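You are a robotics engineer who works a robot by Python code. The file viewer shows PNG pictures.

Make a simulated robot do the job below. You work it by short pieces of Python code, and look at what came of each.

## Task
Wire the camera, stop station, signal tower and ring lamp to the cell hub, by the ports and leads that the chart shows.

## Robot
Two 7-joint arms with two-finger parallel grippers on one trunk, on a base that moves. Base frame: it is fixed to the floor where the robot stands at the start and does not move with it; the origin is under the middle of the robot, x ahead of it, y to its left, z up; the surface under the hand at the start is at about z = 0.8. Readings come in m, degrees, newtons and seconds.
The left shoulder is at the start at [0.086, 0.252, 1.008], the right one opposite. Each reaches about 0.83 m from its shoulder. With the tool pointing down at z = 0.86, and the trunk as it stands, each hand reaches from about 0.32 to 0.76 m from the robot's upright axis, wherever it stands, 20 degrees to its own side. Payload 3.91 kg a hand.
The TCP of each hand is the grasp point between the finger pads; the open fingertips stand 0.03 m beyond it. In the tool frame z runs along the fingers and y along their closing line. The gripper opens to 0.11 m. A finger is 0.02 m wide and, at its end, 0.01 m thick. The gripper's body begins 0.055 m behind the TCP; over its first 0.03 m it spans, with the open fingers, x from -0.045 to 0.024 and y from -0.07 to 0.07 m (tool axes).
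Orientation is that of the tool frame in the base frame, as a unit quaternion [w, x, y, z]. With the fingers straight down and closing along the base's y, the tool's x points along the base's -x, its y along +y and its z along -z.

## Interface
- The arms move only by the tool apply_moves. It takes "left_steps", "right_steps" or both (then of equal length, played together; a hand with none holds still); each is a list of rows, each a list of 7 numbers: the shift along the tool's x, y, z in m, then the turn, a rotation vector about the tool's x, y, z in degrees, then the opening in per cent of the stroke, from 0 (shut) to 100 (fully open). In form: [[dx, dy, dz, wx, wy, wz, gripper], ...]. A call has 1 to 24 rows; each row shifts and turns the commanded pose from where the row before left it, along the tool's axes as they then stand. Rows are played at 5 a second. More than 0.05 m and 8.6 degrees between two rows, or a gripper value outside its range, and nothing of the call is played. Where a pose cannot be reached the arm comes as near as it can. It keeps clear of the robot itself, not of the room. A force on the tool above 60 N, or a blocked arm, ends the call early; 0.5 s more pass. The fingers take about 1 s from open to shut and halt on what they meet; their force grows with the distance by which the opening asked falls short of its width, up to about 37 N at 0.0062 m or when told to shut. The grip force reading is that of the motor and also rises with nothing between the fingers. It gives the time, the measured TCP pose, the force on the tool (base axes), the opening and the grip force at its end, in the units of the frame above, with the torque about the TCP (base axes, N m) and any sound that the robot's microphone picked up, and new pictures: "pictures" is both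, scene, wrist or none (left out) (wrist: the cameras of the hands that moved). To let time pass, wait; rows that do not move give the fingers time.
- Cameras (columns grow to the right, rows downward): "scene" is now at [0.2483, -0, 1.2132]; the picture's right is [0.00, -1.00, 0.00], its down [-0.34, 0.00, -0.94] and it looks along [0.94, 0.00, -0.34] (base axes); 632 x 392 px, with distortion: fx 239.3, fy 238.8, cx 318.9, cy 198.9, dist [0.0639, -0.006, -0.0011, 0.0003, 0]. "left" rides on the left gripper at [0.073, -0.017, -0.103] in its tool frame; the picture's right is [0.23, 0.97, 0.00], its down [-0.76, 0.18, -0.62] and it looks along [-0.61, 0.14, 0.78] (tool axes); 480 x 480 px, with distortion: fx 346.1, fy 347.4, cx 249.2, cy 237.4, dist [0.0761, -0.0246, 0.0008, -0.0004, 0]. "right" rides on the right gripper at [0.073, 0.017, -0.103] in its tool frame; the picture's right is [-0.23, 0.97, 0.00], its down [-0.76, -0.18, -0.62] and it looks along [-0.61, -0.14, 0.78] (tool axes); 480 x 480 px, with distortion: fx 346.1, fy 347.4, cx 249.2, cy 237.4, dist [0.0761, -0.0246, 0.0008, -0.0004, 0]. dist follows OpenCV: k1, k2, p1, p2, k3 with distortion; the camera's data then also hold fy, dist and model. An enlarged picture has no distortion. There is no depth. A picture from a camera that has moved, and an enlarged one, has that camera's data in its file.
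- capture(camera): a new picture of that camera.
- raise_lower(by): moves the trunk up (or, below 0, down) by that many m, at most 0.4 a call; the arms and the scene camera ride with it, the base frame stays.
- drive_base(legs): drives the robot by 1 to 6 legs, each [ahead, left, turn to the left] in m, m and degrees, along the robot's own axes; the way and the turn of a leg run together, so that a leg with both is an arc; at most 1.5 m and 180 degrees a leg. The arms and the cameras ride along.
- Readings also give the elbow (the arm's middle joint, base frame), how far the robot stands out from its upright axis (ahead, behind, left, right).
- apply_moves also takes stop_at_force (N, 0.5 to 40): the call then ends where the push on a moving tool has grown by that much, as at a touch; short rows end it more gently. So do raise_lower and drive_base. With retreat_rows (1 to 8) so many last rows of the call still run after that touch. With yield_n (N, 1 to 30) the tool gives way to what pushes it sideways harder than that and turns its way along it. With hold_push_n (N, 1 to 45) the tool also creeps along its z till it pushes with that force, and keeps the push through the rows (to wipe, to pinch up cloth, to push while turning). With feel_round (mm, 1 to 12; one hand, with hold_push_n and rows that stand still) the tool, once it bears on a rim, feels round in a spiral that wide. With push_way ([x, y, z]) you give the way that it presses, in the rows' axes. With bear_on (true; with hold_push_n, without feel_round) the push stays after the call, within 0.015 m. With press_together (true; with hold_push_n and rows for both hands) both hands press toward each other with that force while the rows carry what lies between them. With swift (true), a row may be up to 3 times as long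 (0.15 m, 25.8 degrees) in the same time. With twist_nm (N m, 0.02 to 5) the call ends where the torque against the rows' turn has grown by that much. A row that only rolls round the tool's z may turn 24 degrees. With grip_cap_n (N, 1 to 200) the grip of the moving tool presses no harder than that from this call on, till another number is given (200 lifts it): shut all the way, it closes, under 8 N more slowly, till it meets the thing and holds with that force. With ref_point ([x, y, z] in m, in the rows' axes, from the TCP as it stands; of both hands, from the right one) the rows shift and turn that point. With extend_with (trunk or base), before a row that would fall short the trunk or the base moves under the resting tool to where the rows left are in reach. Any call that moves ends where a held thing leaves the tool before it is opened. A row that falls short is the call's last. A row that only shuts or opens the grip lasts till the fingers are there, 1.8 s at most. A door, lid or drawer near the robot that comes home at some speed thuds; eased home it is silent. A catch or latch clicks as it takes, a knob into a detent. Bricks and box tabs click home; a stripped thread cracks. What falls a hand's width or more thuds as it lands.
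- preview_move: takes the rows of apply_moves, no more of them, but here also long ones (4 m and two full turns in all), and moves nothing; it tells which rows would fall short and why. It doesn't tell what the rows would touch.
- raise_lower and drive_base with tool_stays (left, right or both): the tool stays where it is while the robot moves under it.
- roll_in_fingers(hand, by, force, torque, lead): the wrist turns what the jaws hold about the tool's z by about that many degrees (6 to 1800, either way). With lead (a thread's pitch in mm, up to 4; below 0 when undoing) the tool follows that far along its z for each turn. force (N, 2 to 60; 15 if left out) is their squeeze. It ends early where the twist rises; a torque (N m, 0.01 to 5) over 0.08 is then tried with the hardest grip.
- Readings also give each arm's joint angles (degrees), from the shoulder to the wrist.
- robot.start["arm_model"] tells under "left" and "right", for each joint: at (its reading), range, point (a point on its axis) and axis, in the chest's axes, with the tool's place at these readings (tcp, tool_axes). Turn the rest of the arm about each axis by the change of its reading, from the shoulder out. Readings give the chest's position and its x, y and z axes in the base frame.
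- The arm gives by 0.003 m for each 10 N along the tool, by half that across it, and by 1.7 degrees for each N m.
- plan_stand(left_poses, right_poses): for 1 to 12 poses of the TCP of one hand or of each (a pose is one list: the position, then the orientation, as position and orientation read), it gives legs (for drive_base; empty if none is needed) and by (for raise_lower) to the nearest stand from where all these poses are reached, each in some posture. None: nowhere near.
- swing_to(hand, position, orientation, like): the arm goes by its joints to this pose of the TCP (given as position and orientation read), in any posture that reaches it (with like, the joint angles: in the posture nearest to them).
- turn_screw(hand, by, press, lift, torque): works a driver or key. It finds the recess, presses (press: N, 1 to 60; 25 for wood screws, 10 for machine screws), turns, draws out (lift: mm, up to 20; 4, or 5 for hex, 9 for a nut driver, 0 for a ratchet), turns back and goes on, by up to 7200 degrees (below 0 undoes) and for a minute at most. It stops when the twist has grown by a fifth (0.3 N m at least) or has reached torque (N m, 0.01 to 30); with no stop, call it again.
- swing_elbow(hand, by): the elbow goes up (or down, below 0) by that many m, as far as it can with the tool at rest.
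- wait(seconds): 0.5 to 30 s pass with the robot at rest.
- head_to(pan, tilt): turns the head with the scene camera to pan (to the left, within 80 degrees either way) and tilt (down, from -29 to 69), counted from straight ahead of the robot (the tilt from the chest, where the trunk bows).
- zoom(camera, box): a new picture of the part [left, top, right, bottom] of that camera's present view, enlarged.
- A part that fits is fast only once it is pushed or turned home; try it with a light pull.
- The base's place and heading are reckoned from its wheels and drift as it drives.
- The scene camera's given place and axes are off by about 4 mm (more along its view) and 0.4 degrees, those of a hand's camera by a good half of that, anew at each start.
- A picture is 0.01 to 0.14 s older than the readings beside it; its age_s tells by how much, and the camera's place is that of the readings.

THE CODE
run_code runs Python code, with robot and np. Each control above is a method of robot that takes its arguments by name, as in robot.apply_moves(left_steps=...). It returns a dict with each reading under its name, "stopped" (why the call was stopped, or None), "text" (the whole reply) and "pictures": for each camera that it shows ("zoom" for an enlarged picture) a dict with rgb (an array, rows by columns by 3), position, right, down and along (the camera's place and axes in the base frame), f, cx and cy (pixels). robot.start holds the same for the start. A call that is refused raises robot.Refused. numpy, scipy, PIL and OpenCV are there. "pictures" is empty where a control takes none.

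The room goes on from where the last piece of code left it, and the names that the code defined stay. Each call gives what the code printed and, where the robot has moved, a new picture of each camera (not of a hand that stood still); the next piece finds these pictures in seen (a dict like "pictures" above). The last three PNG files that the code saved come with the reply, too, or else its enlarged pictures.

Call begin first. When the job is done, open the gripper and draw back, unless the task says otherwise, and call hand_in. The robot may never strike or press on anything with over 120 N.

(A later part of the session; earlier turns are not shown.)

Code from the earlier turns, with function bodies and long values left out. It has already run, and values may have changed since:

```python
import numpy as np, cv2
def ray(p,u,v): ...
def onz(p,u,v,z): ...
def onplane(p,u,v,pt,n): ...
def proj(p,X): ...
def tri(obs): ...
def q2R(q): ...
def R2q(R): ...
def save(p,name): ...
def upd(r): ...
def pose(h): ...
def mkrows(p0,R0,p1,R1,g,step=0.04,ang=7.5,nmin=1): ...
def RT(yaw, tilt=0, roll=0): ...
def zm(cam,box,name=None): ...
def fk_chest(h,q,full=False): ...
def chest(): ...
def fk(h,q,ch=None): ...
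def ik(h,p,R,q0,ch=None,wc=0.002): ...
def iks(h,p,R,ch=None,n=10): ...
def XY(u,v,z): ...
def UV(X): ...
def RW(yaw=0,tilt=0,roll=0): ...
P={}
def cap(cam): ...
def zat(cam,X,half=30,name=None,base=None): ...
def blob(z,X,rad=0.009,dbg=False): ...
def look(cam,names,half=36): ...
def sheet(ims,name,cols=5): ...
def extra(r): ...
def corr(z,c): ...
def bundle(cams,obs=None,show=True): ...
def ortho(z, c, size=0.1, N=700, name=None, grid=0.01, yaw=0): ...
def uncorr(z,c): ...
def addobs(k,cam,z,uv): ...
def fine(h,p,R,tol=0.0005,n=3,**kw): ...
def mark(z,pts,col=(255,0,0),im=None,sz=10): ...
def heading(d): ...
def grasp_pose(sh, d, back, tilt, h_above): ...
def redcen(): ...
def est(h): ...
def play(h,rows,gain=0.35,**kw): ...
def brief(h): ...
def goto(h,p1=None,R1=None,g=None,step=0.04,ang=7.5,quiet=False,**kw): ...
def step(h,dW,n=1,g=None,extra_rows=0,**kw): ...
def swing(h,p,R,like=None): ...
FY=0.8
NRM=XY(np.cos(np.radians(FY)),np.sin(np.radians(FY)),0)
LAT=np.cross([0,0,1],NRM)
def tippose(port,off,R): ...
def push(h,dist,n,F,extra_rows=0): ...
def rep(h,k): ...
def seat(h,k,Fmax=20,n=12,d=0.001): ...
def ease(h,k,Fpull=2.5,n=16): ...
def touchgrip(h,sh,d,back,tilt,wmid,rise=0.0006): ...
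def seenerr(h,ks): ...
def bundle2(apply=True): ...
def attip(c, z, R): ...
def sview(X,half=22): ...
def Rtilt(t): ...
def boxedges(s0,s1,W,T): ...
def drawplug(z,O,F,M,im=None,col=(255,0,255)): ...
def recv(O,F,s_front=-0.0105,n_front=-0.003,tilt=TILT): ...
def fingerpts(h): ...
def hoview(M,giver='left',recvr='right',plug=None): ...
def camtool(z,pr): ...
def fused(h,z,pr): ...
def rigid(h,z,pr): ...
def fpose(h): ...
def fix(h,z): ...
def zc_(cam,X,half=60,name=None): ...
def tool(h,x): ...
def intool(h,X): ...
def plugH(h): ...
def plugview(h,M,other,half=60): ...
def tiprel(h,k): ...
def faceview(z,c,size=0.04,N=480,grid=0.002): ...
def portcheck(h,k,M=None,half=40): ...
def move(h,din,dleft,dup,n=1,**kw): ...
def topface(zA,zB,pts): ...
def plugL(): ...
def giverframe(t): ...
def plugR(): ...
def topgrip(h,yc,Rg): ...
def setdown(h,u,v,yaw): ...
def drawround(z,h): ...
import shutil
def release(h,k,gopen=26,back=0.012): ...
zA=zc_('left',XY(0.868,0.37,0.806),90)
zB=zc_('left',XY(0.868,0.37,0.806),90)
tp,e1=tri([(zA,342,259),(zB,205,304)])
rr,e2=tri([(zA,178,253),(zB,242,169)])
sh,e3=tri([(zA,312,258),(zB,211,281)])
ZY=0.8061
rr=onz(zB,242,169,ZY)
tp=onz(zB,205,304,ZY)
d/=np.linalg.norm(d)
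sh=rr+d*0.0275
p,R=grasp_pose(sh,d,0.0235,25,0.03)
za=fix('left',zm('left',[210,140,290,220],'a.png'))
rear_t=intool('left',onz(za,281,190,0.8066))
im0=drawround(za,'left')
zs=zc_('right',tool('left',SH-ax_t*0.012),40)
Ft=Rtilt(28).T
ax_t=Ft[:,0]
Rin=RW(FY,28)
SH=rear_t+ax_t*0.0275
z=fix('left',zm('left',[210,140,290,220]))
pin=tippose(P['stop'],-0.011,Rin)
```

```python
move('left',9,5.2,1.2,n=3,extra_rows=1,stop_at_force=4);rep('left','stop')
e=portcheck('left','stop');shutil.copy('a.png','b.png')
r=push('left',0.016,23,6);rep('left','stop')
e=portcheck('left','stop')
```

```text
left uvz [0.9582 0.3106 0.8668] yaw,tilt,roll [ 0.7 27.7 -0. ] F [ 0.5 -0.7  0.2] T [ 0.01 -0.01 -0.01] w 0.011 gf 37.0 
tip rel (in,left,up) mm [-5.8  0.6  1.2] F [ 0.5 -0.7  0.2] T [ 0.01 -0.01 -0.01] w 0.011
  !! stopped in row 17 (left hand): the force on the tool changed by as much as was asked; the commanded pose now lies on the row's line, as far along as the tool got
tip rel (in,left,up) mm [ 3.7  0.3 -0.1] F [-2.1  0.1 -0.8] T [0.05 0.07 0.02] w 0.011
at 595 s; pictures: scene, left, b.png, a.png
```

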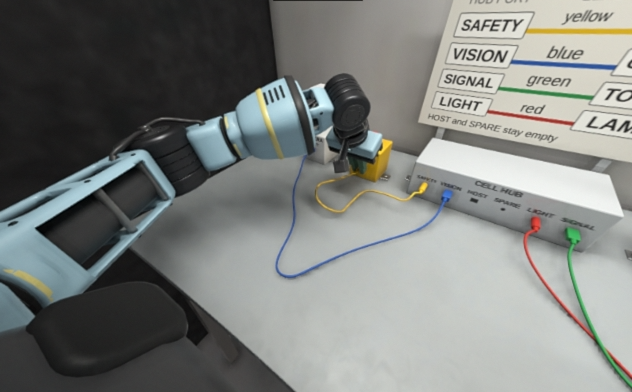

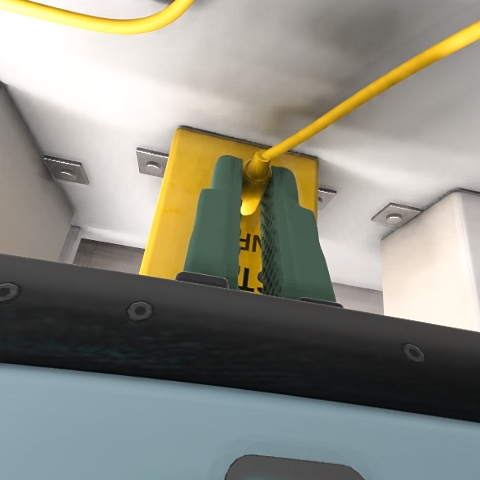

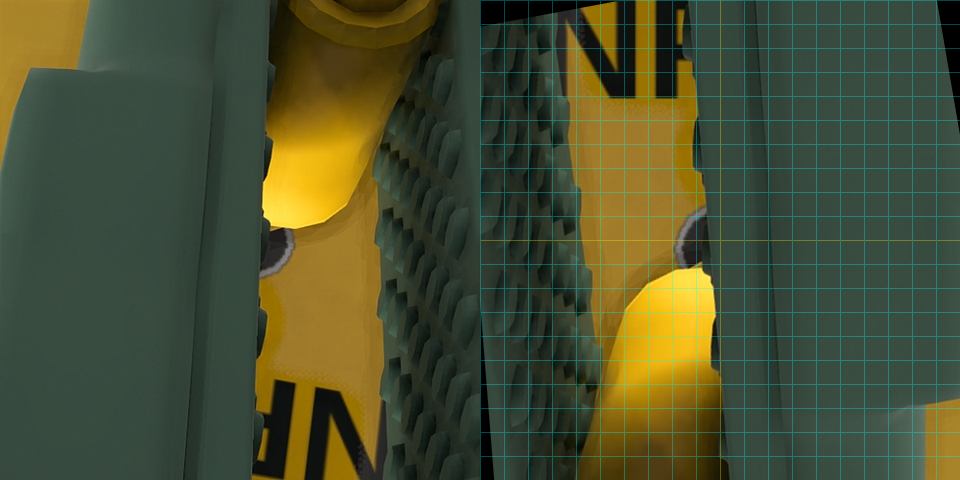

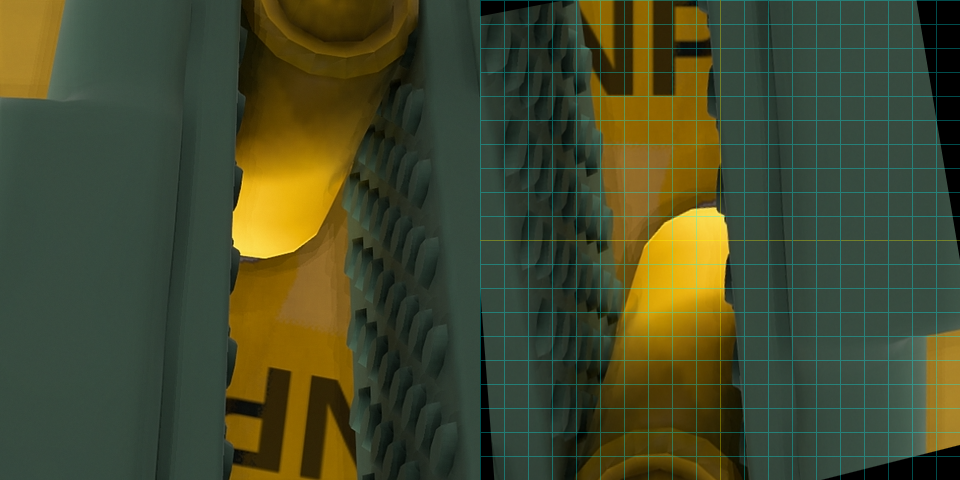

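```python
seat('left','stop',18,n=16)
e=portcheck('left','stop')
```

```text
tip rel (in,left,up) mm [3.5 0.6 0.2] F [-3.9  0.4 -0.9] T [0.02 0.09 0.01] w 0.011
tip rel (in,left,up) mm [3.4 0.4 0.4] F [-6.7 -0.   0.2] T [ 0.    0.17 -0.03] w 0.011
tip rel (in,left,up) mm [ 3.7  0.1 -0.1] F [-7.3  0.2 -0.3] T [0.01 0.15 0.03] w 0.011
tip rel (in,left,up) mm [4.4 0.3 0.9] F [-8.9  0.4  0.4] T [-0.01  0.24 -0.01] w 0.011
tip rel (in,left,up) mm [4.7 0.3 0.9] F [-9.7  0.  -1.1] T [ 0.01  0.24 -0.02] w 0.011
tip rel (in,left,up) mm [5.3 0.4 0.9] F [-10.9  -1.3  -2. ] T [-0.02  0.33  0.  ] w 0.011
tip rel (in,left,up) mm [5.4 0.3 0.6] F [-10.6  -1.9  -2. ] T [ 0.01  0.35 -0.03] w 0.011
  !! heard: snap
tip rel (in,left,up) mm [ 8.2  0.4 -0.2] F [-8.9 -1.8 -2.4] T [-0.04  0.26 -0.08] w 0.011
tip rel (in,left,up) mm [9.4 0.6 0.1] F [-9.  -1.2 -2.2] T [-0.03  0.3  -0.04] w 0.011
tip rel (in,left,up) mm [9.7 0.7 0.1] F [-10.7  -0.8  -1.7] T [-0.04  0.32 -0.03] w 0.011
tip rel (in,left,up) mm [9.8 0.6 0.2] F [-11.8  -1.   -1.2] T [-0.01  0.29  0.01] w 0.011
tip rel (in,left,up) mm [9.8 0.5 0.2] F [-16.5   0.4  -0.1] T [-0.    0.35 -0.01] w 0.011
tip rel (in,left,up) mm [10.   0.3  0.2] F [-18.1  -1.   -0.4] T [-0.    0.38 -0.01] w 0.011
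at 604 s; pictures: scene, left, a.png
```

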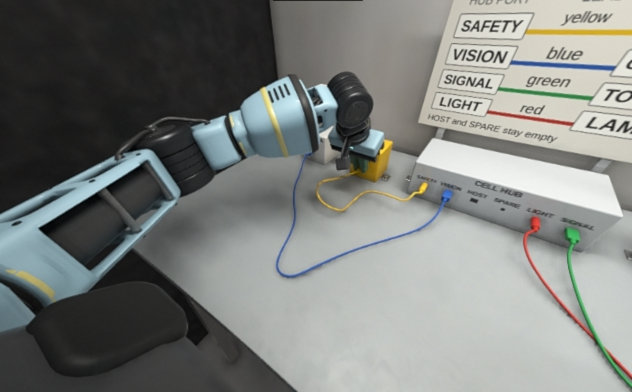

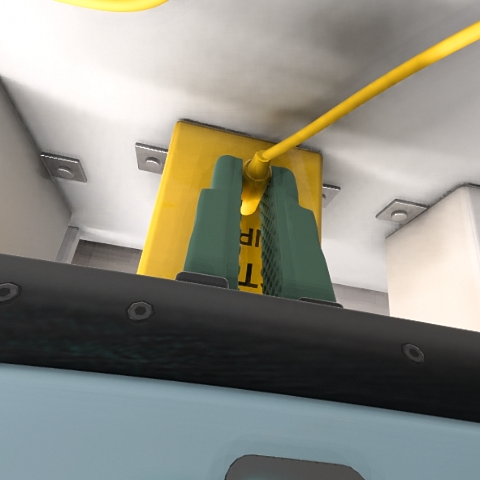

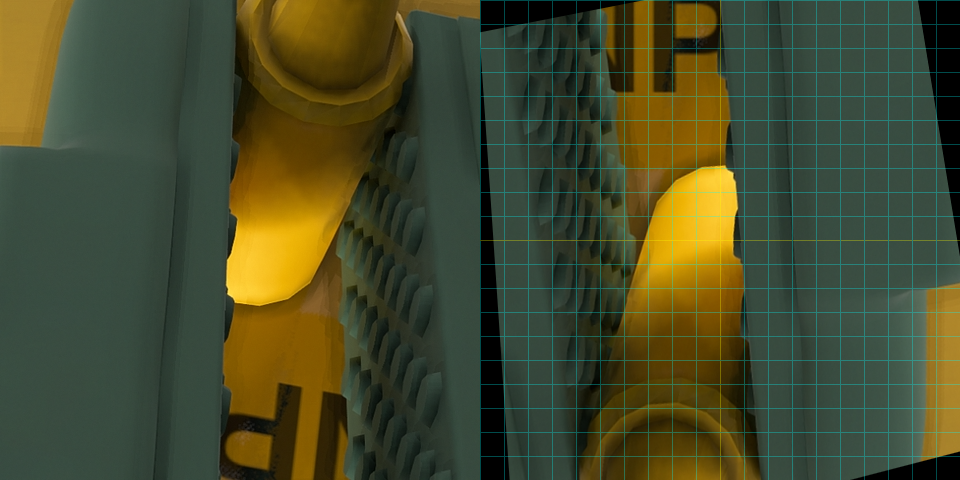

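```python
ease('left','stop',2.0)
release('left','stop',24,0.014)
step('left',[-0.04,0,0.025],n=3,g=100)
ims=[]
def insp(h,ks,half=26):
    for k in ks:
        z=zc_(h,P[k]-NRM*0.008,half);im=cv2.resize(z['rgb'][::-1,::-1].copy(),(300,300),interpolation=cv2.INTER_AREA)
        cv2.putText(im,k,(5,290),0,0.9,(255,255,255),2);ims.append(im)
goto('left',XY(0.89,0.42,0.95),RW(-55,15))
insp('left',['stop'])
goto('left',XY(0.90,0.25,0.95),RW(-65,15))
insp('left',['safety','vision'])
goto('left',XY(0.86,0.38,0.95),RW(35,20))
insp('left',['camera'])
goto('left',XY(0.74,0.36,1.0),RW(0,20))
goto('right',XY(0.90,-0.16,0.95),RW(65,15))
insp('right',['signal','light'])
goto('right',XY(0.89,-0.36,0.95),RW(55,15))
insp('right',['tower'])
goto('right',XY(0.86,-0.32,0.95),RW(-35,20))
insp('right',['lamp'])
goto('right',XY(0.74,-0.30,1.0),RW(0,20))
sheet(ims,'a.png',4)
```

```text
tip rel (in,left,up) mm [ 9.7  0.  -0.1] F [-14.5  -1.5  -0.5] T [-0.04  0.34 -0.04] w 0.011
tip rel (in,left,up) mm [10.3  0.3  0.3] F [-8.2 -1.7 -0.3] T [-0.04  0.19 -0.02] w 0.011
tip rel (in,left,up) mm [10.   0.8  0.5] F [-2.6 -1.5 -1.2] T [-0.    0.06 -0.02] w 0.011
tip rel (in,left,up) mm [9.5 0.9 0.1] F [ 0.7 -1.8 -0.5] T [-0.03 -0.   -0.07] w 0.011
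tip rel (in,left,up) mm [ 9.4  0.9 -0. ] F [ 1.4 -1.8 -0.2] T [-0.08 -0.03 -0.08] w 0.011
tip rel (in,left,up) mm [9.6 1.  1. ] F [ 3.9 -1.1 -0.4] T [-0.04 -0.03 -0.09] w 0.011
left uvz [0.9738 0.3115 0.8666] yaw,tilt,roll [ 0.7 28.  -0.1] F [-0.1 -0.7 -0.5] T [-0.02 -0.04  0.01] w 0.011 gf 36.4 
left uvz [0.9738 0.3115 0.8666] yaw,tilt,roll [ 0.7 28.  -0.1] F [0.3 0.  0. ] T [-0.01 -0.01 -0.02] w 0.0267 gf 0.0 
left uvz [0.9598 0.3105 0.8932] yaw,tilt,roll [ 0.7 28.  -0.1] F [-0.1  0.9 -0.3] T [0. 0. 0.] w 0.0267 gf 0.0 
left uvz [0.9202 0.3106 0.9197] yaw,tilt,roll [ 0.8 28.1  0. ] F [ 0.2 -0.5  0.1] T [ 0.05 -0.02 -0.01] w 0.1097 gf 0.1 
left uvz [0.8899 0.4199 0.9501] yaw,tilt,roll [-55.   15.   -0.3] F [ 0.4  0.5 -0.3] T [-0.02 -0.01  0.03] w 0.1097 gf 0.0 
left uvz [0.9016 0.2487 0.9491] yaw,tilt,roll [-64.8  14.9   0.3] F [-0.1  0.7  0.2] T [ 0.01  0.   -0.01] w 0.1097 gf 0.0 
left uvz [0.8593 0.3801 0.9496] yaw,tilt,roll [35.1 20.1  0.1] F [-0.1 -0.   0. ] T [0.03 0.01 0.  ] w 0.1097 gf 0.1 
left uvz [0.7378 0.3599 0.9987] yaw,tilt,roll [-0.3 20.2  0.2] F [ 0.4  0.  -0.3] T [0.02 0.02 0.01] w 0.1097 gf 0.0 
right uvz [ 0.9    -0.1609  0.9488] yaw,tilt,roll [65.2 15.3  0.3] F [ 1.4 -0.6 -0.7] T [ 0.01 -0.02 -0.03] w 0.1099 gf 0.0 
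right uvz [ 0.8924 -0.3568  0.9488] yaw,tilt,roll [55.1 14.6  0. ] F [-0.2  0.2  0.3] T [ 0.03 -0.01 -0.04] w 0.1099 gf 0.0 
right uvz [ 0.8592 -0.3226  0.9506] yaw,tilt,roll [-35.2  20.    0.6] F [-0.9  0.1  0.7] T [-0.02 -0.01  0.  ] w 0.1099 gf 0.1 
right uvz [ 0.7377 -0.3025  0.9986] yaw,tilt,roll [ 0.1 20.4  0. ] F [0.3 0.4 0.1] T [0.02 0.01 0.02] w 0.1099 gf 0.1
at 629 s; pictures: scene, right, left, a.png
```

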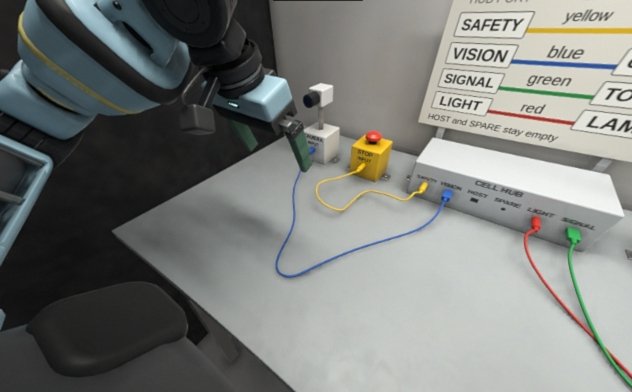

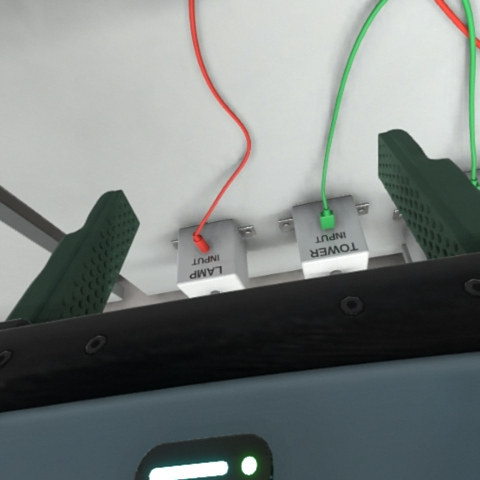

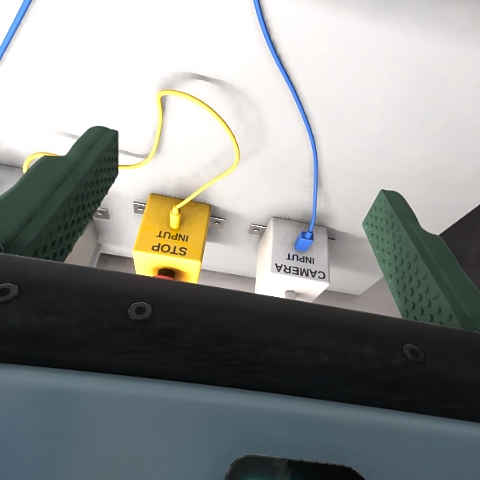

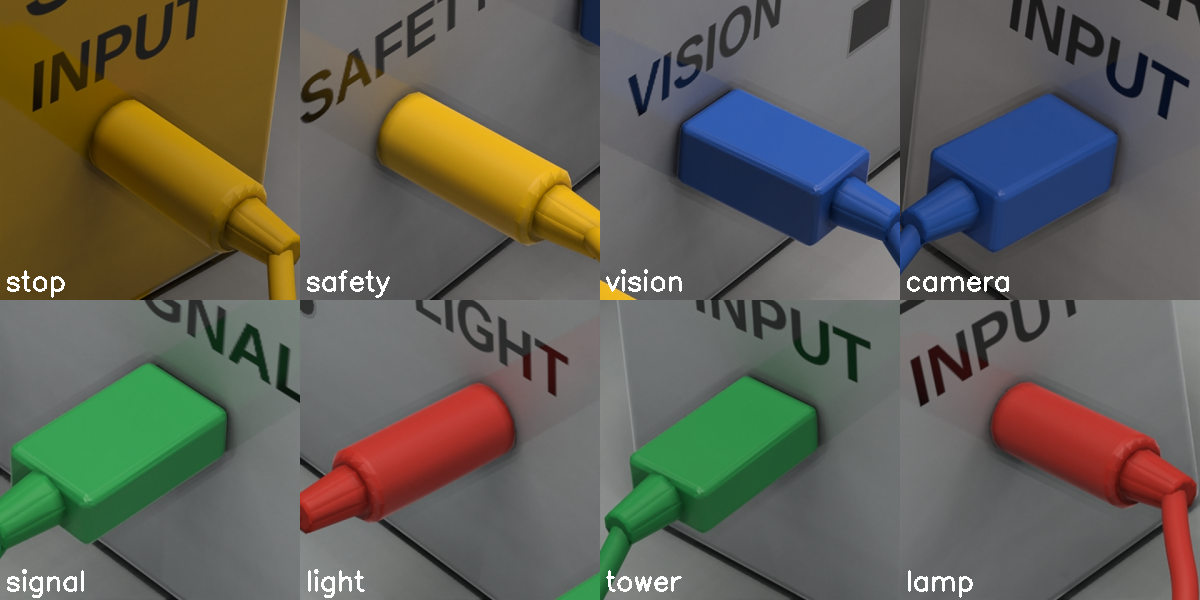

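```python
goto('left',XY(0.70,0.42,1.02),RW(0,15));goto('right',XY(0.70,-0.33,1.02),RW(0,15))
r=upd(robot.wait(seconds=5));extra(r)
upd(robot.head_to(pan=0,tilt=33))
z=zm('scene',[100,10,560,300],'a.png');z=zm('scene',[250,165,410,250],'b.png')
```

```text
left uvz [0.6994 0.4199 1.0207] yaw,tilt,roll [-0.2 15.1 -0.1] F [-0.5 -0.1  0.4] T [ 0.04 -0.01 -0.02] w 0.1097 gf 0.1 
right uvz [ 0.699  -0.3299  1.0203] yaw,tilt,roll [-0.2 15.2  0.1] F [ 0.4 -0.  -0.1] T [0.01 0.01 0.01] w 0.1099 gf 0.1
at 637 s; pictures: scene, right, left, a.png, b.png
```

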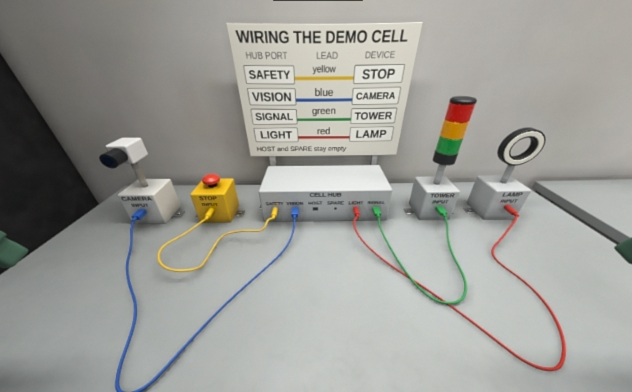

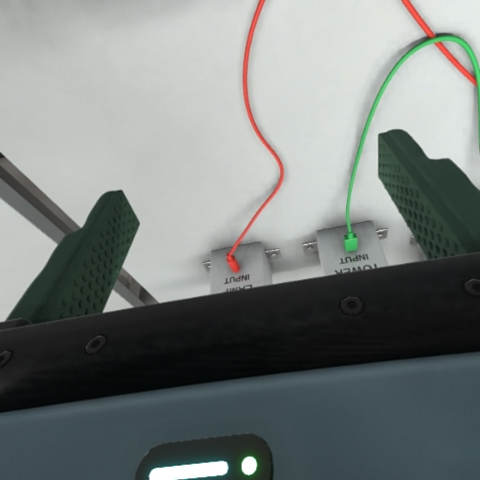

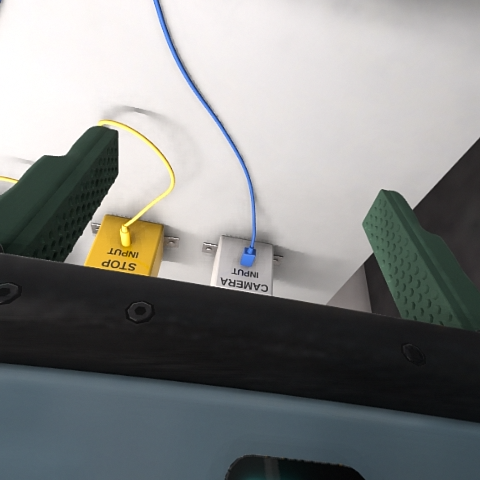

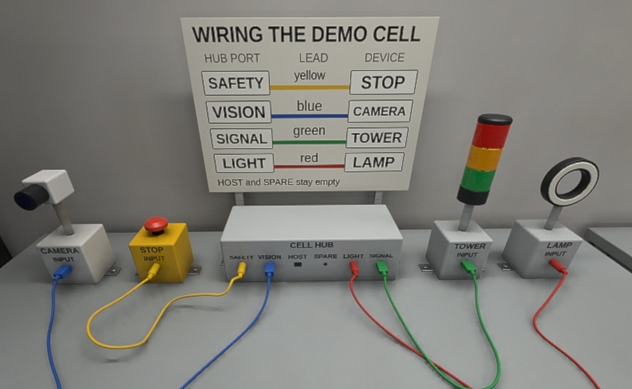

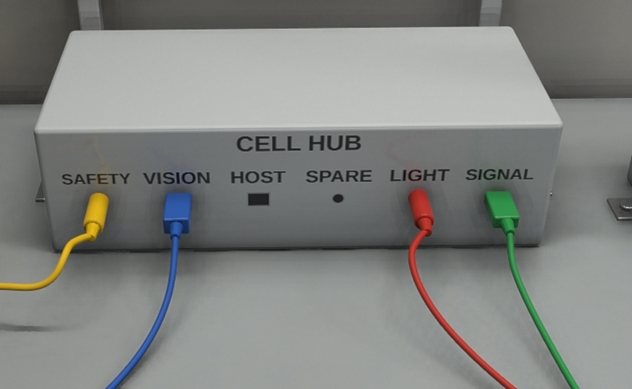

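Request:
hand_in()

```text
Handed in.
```

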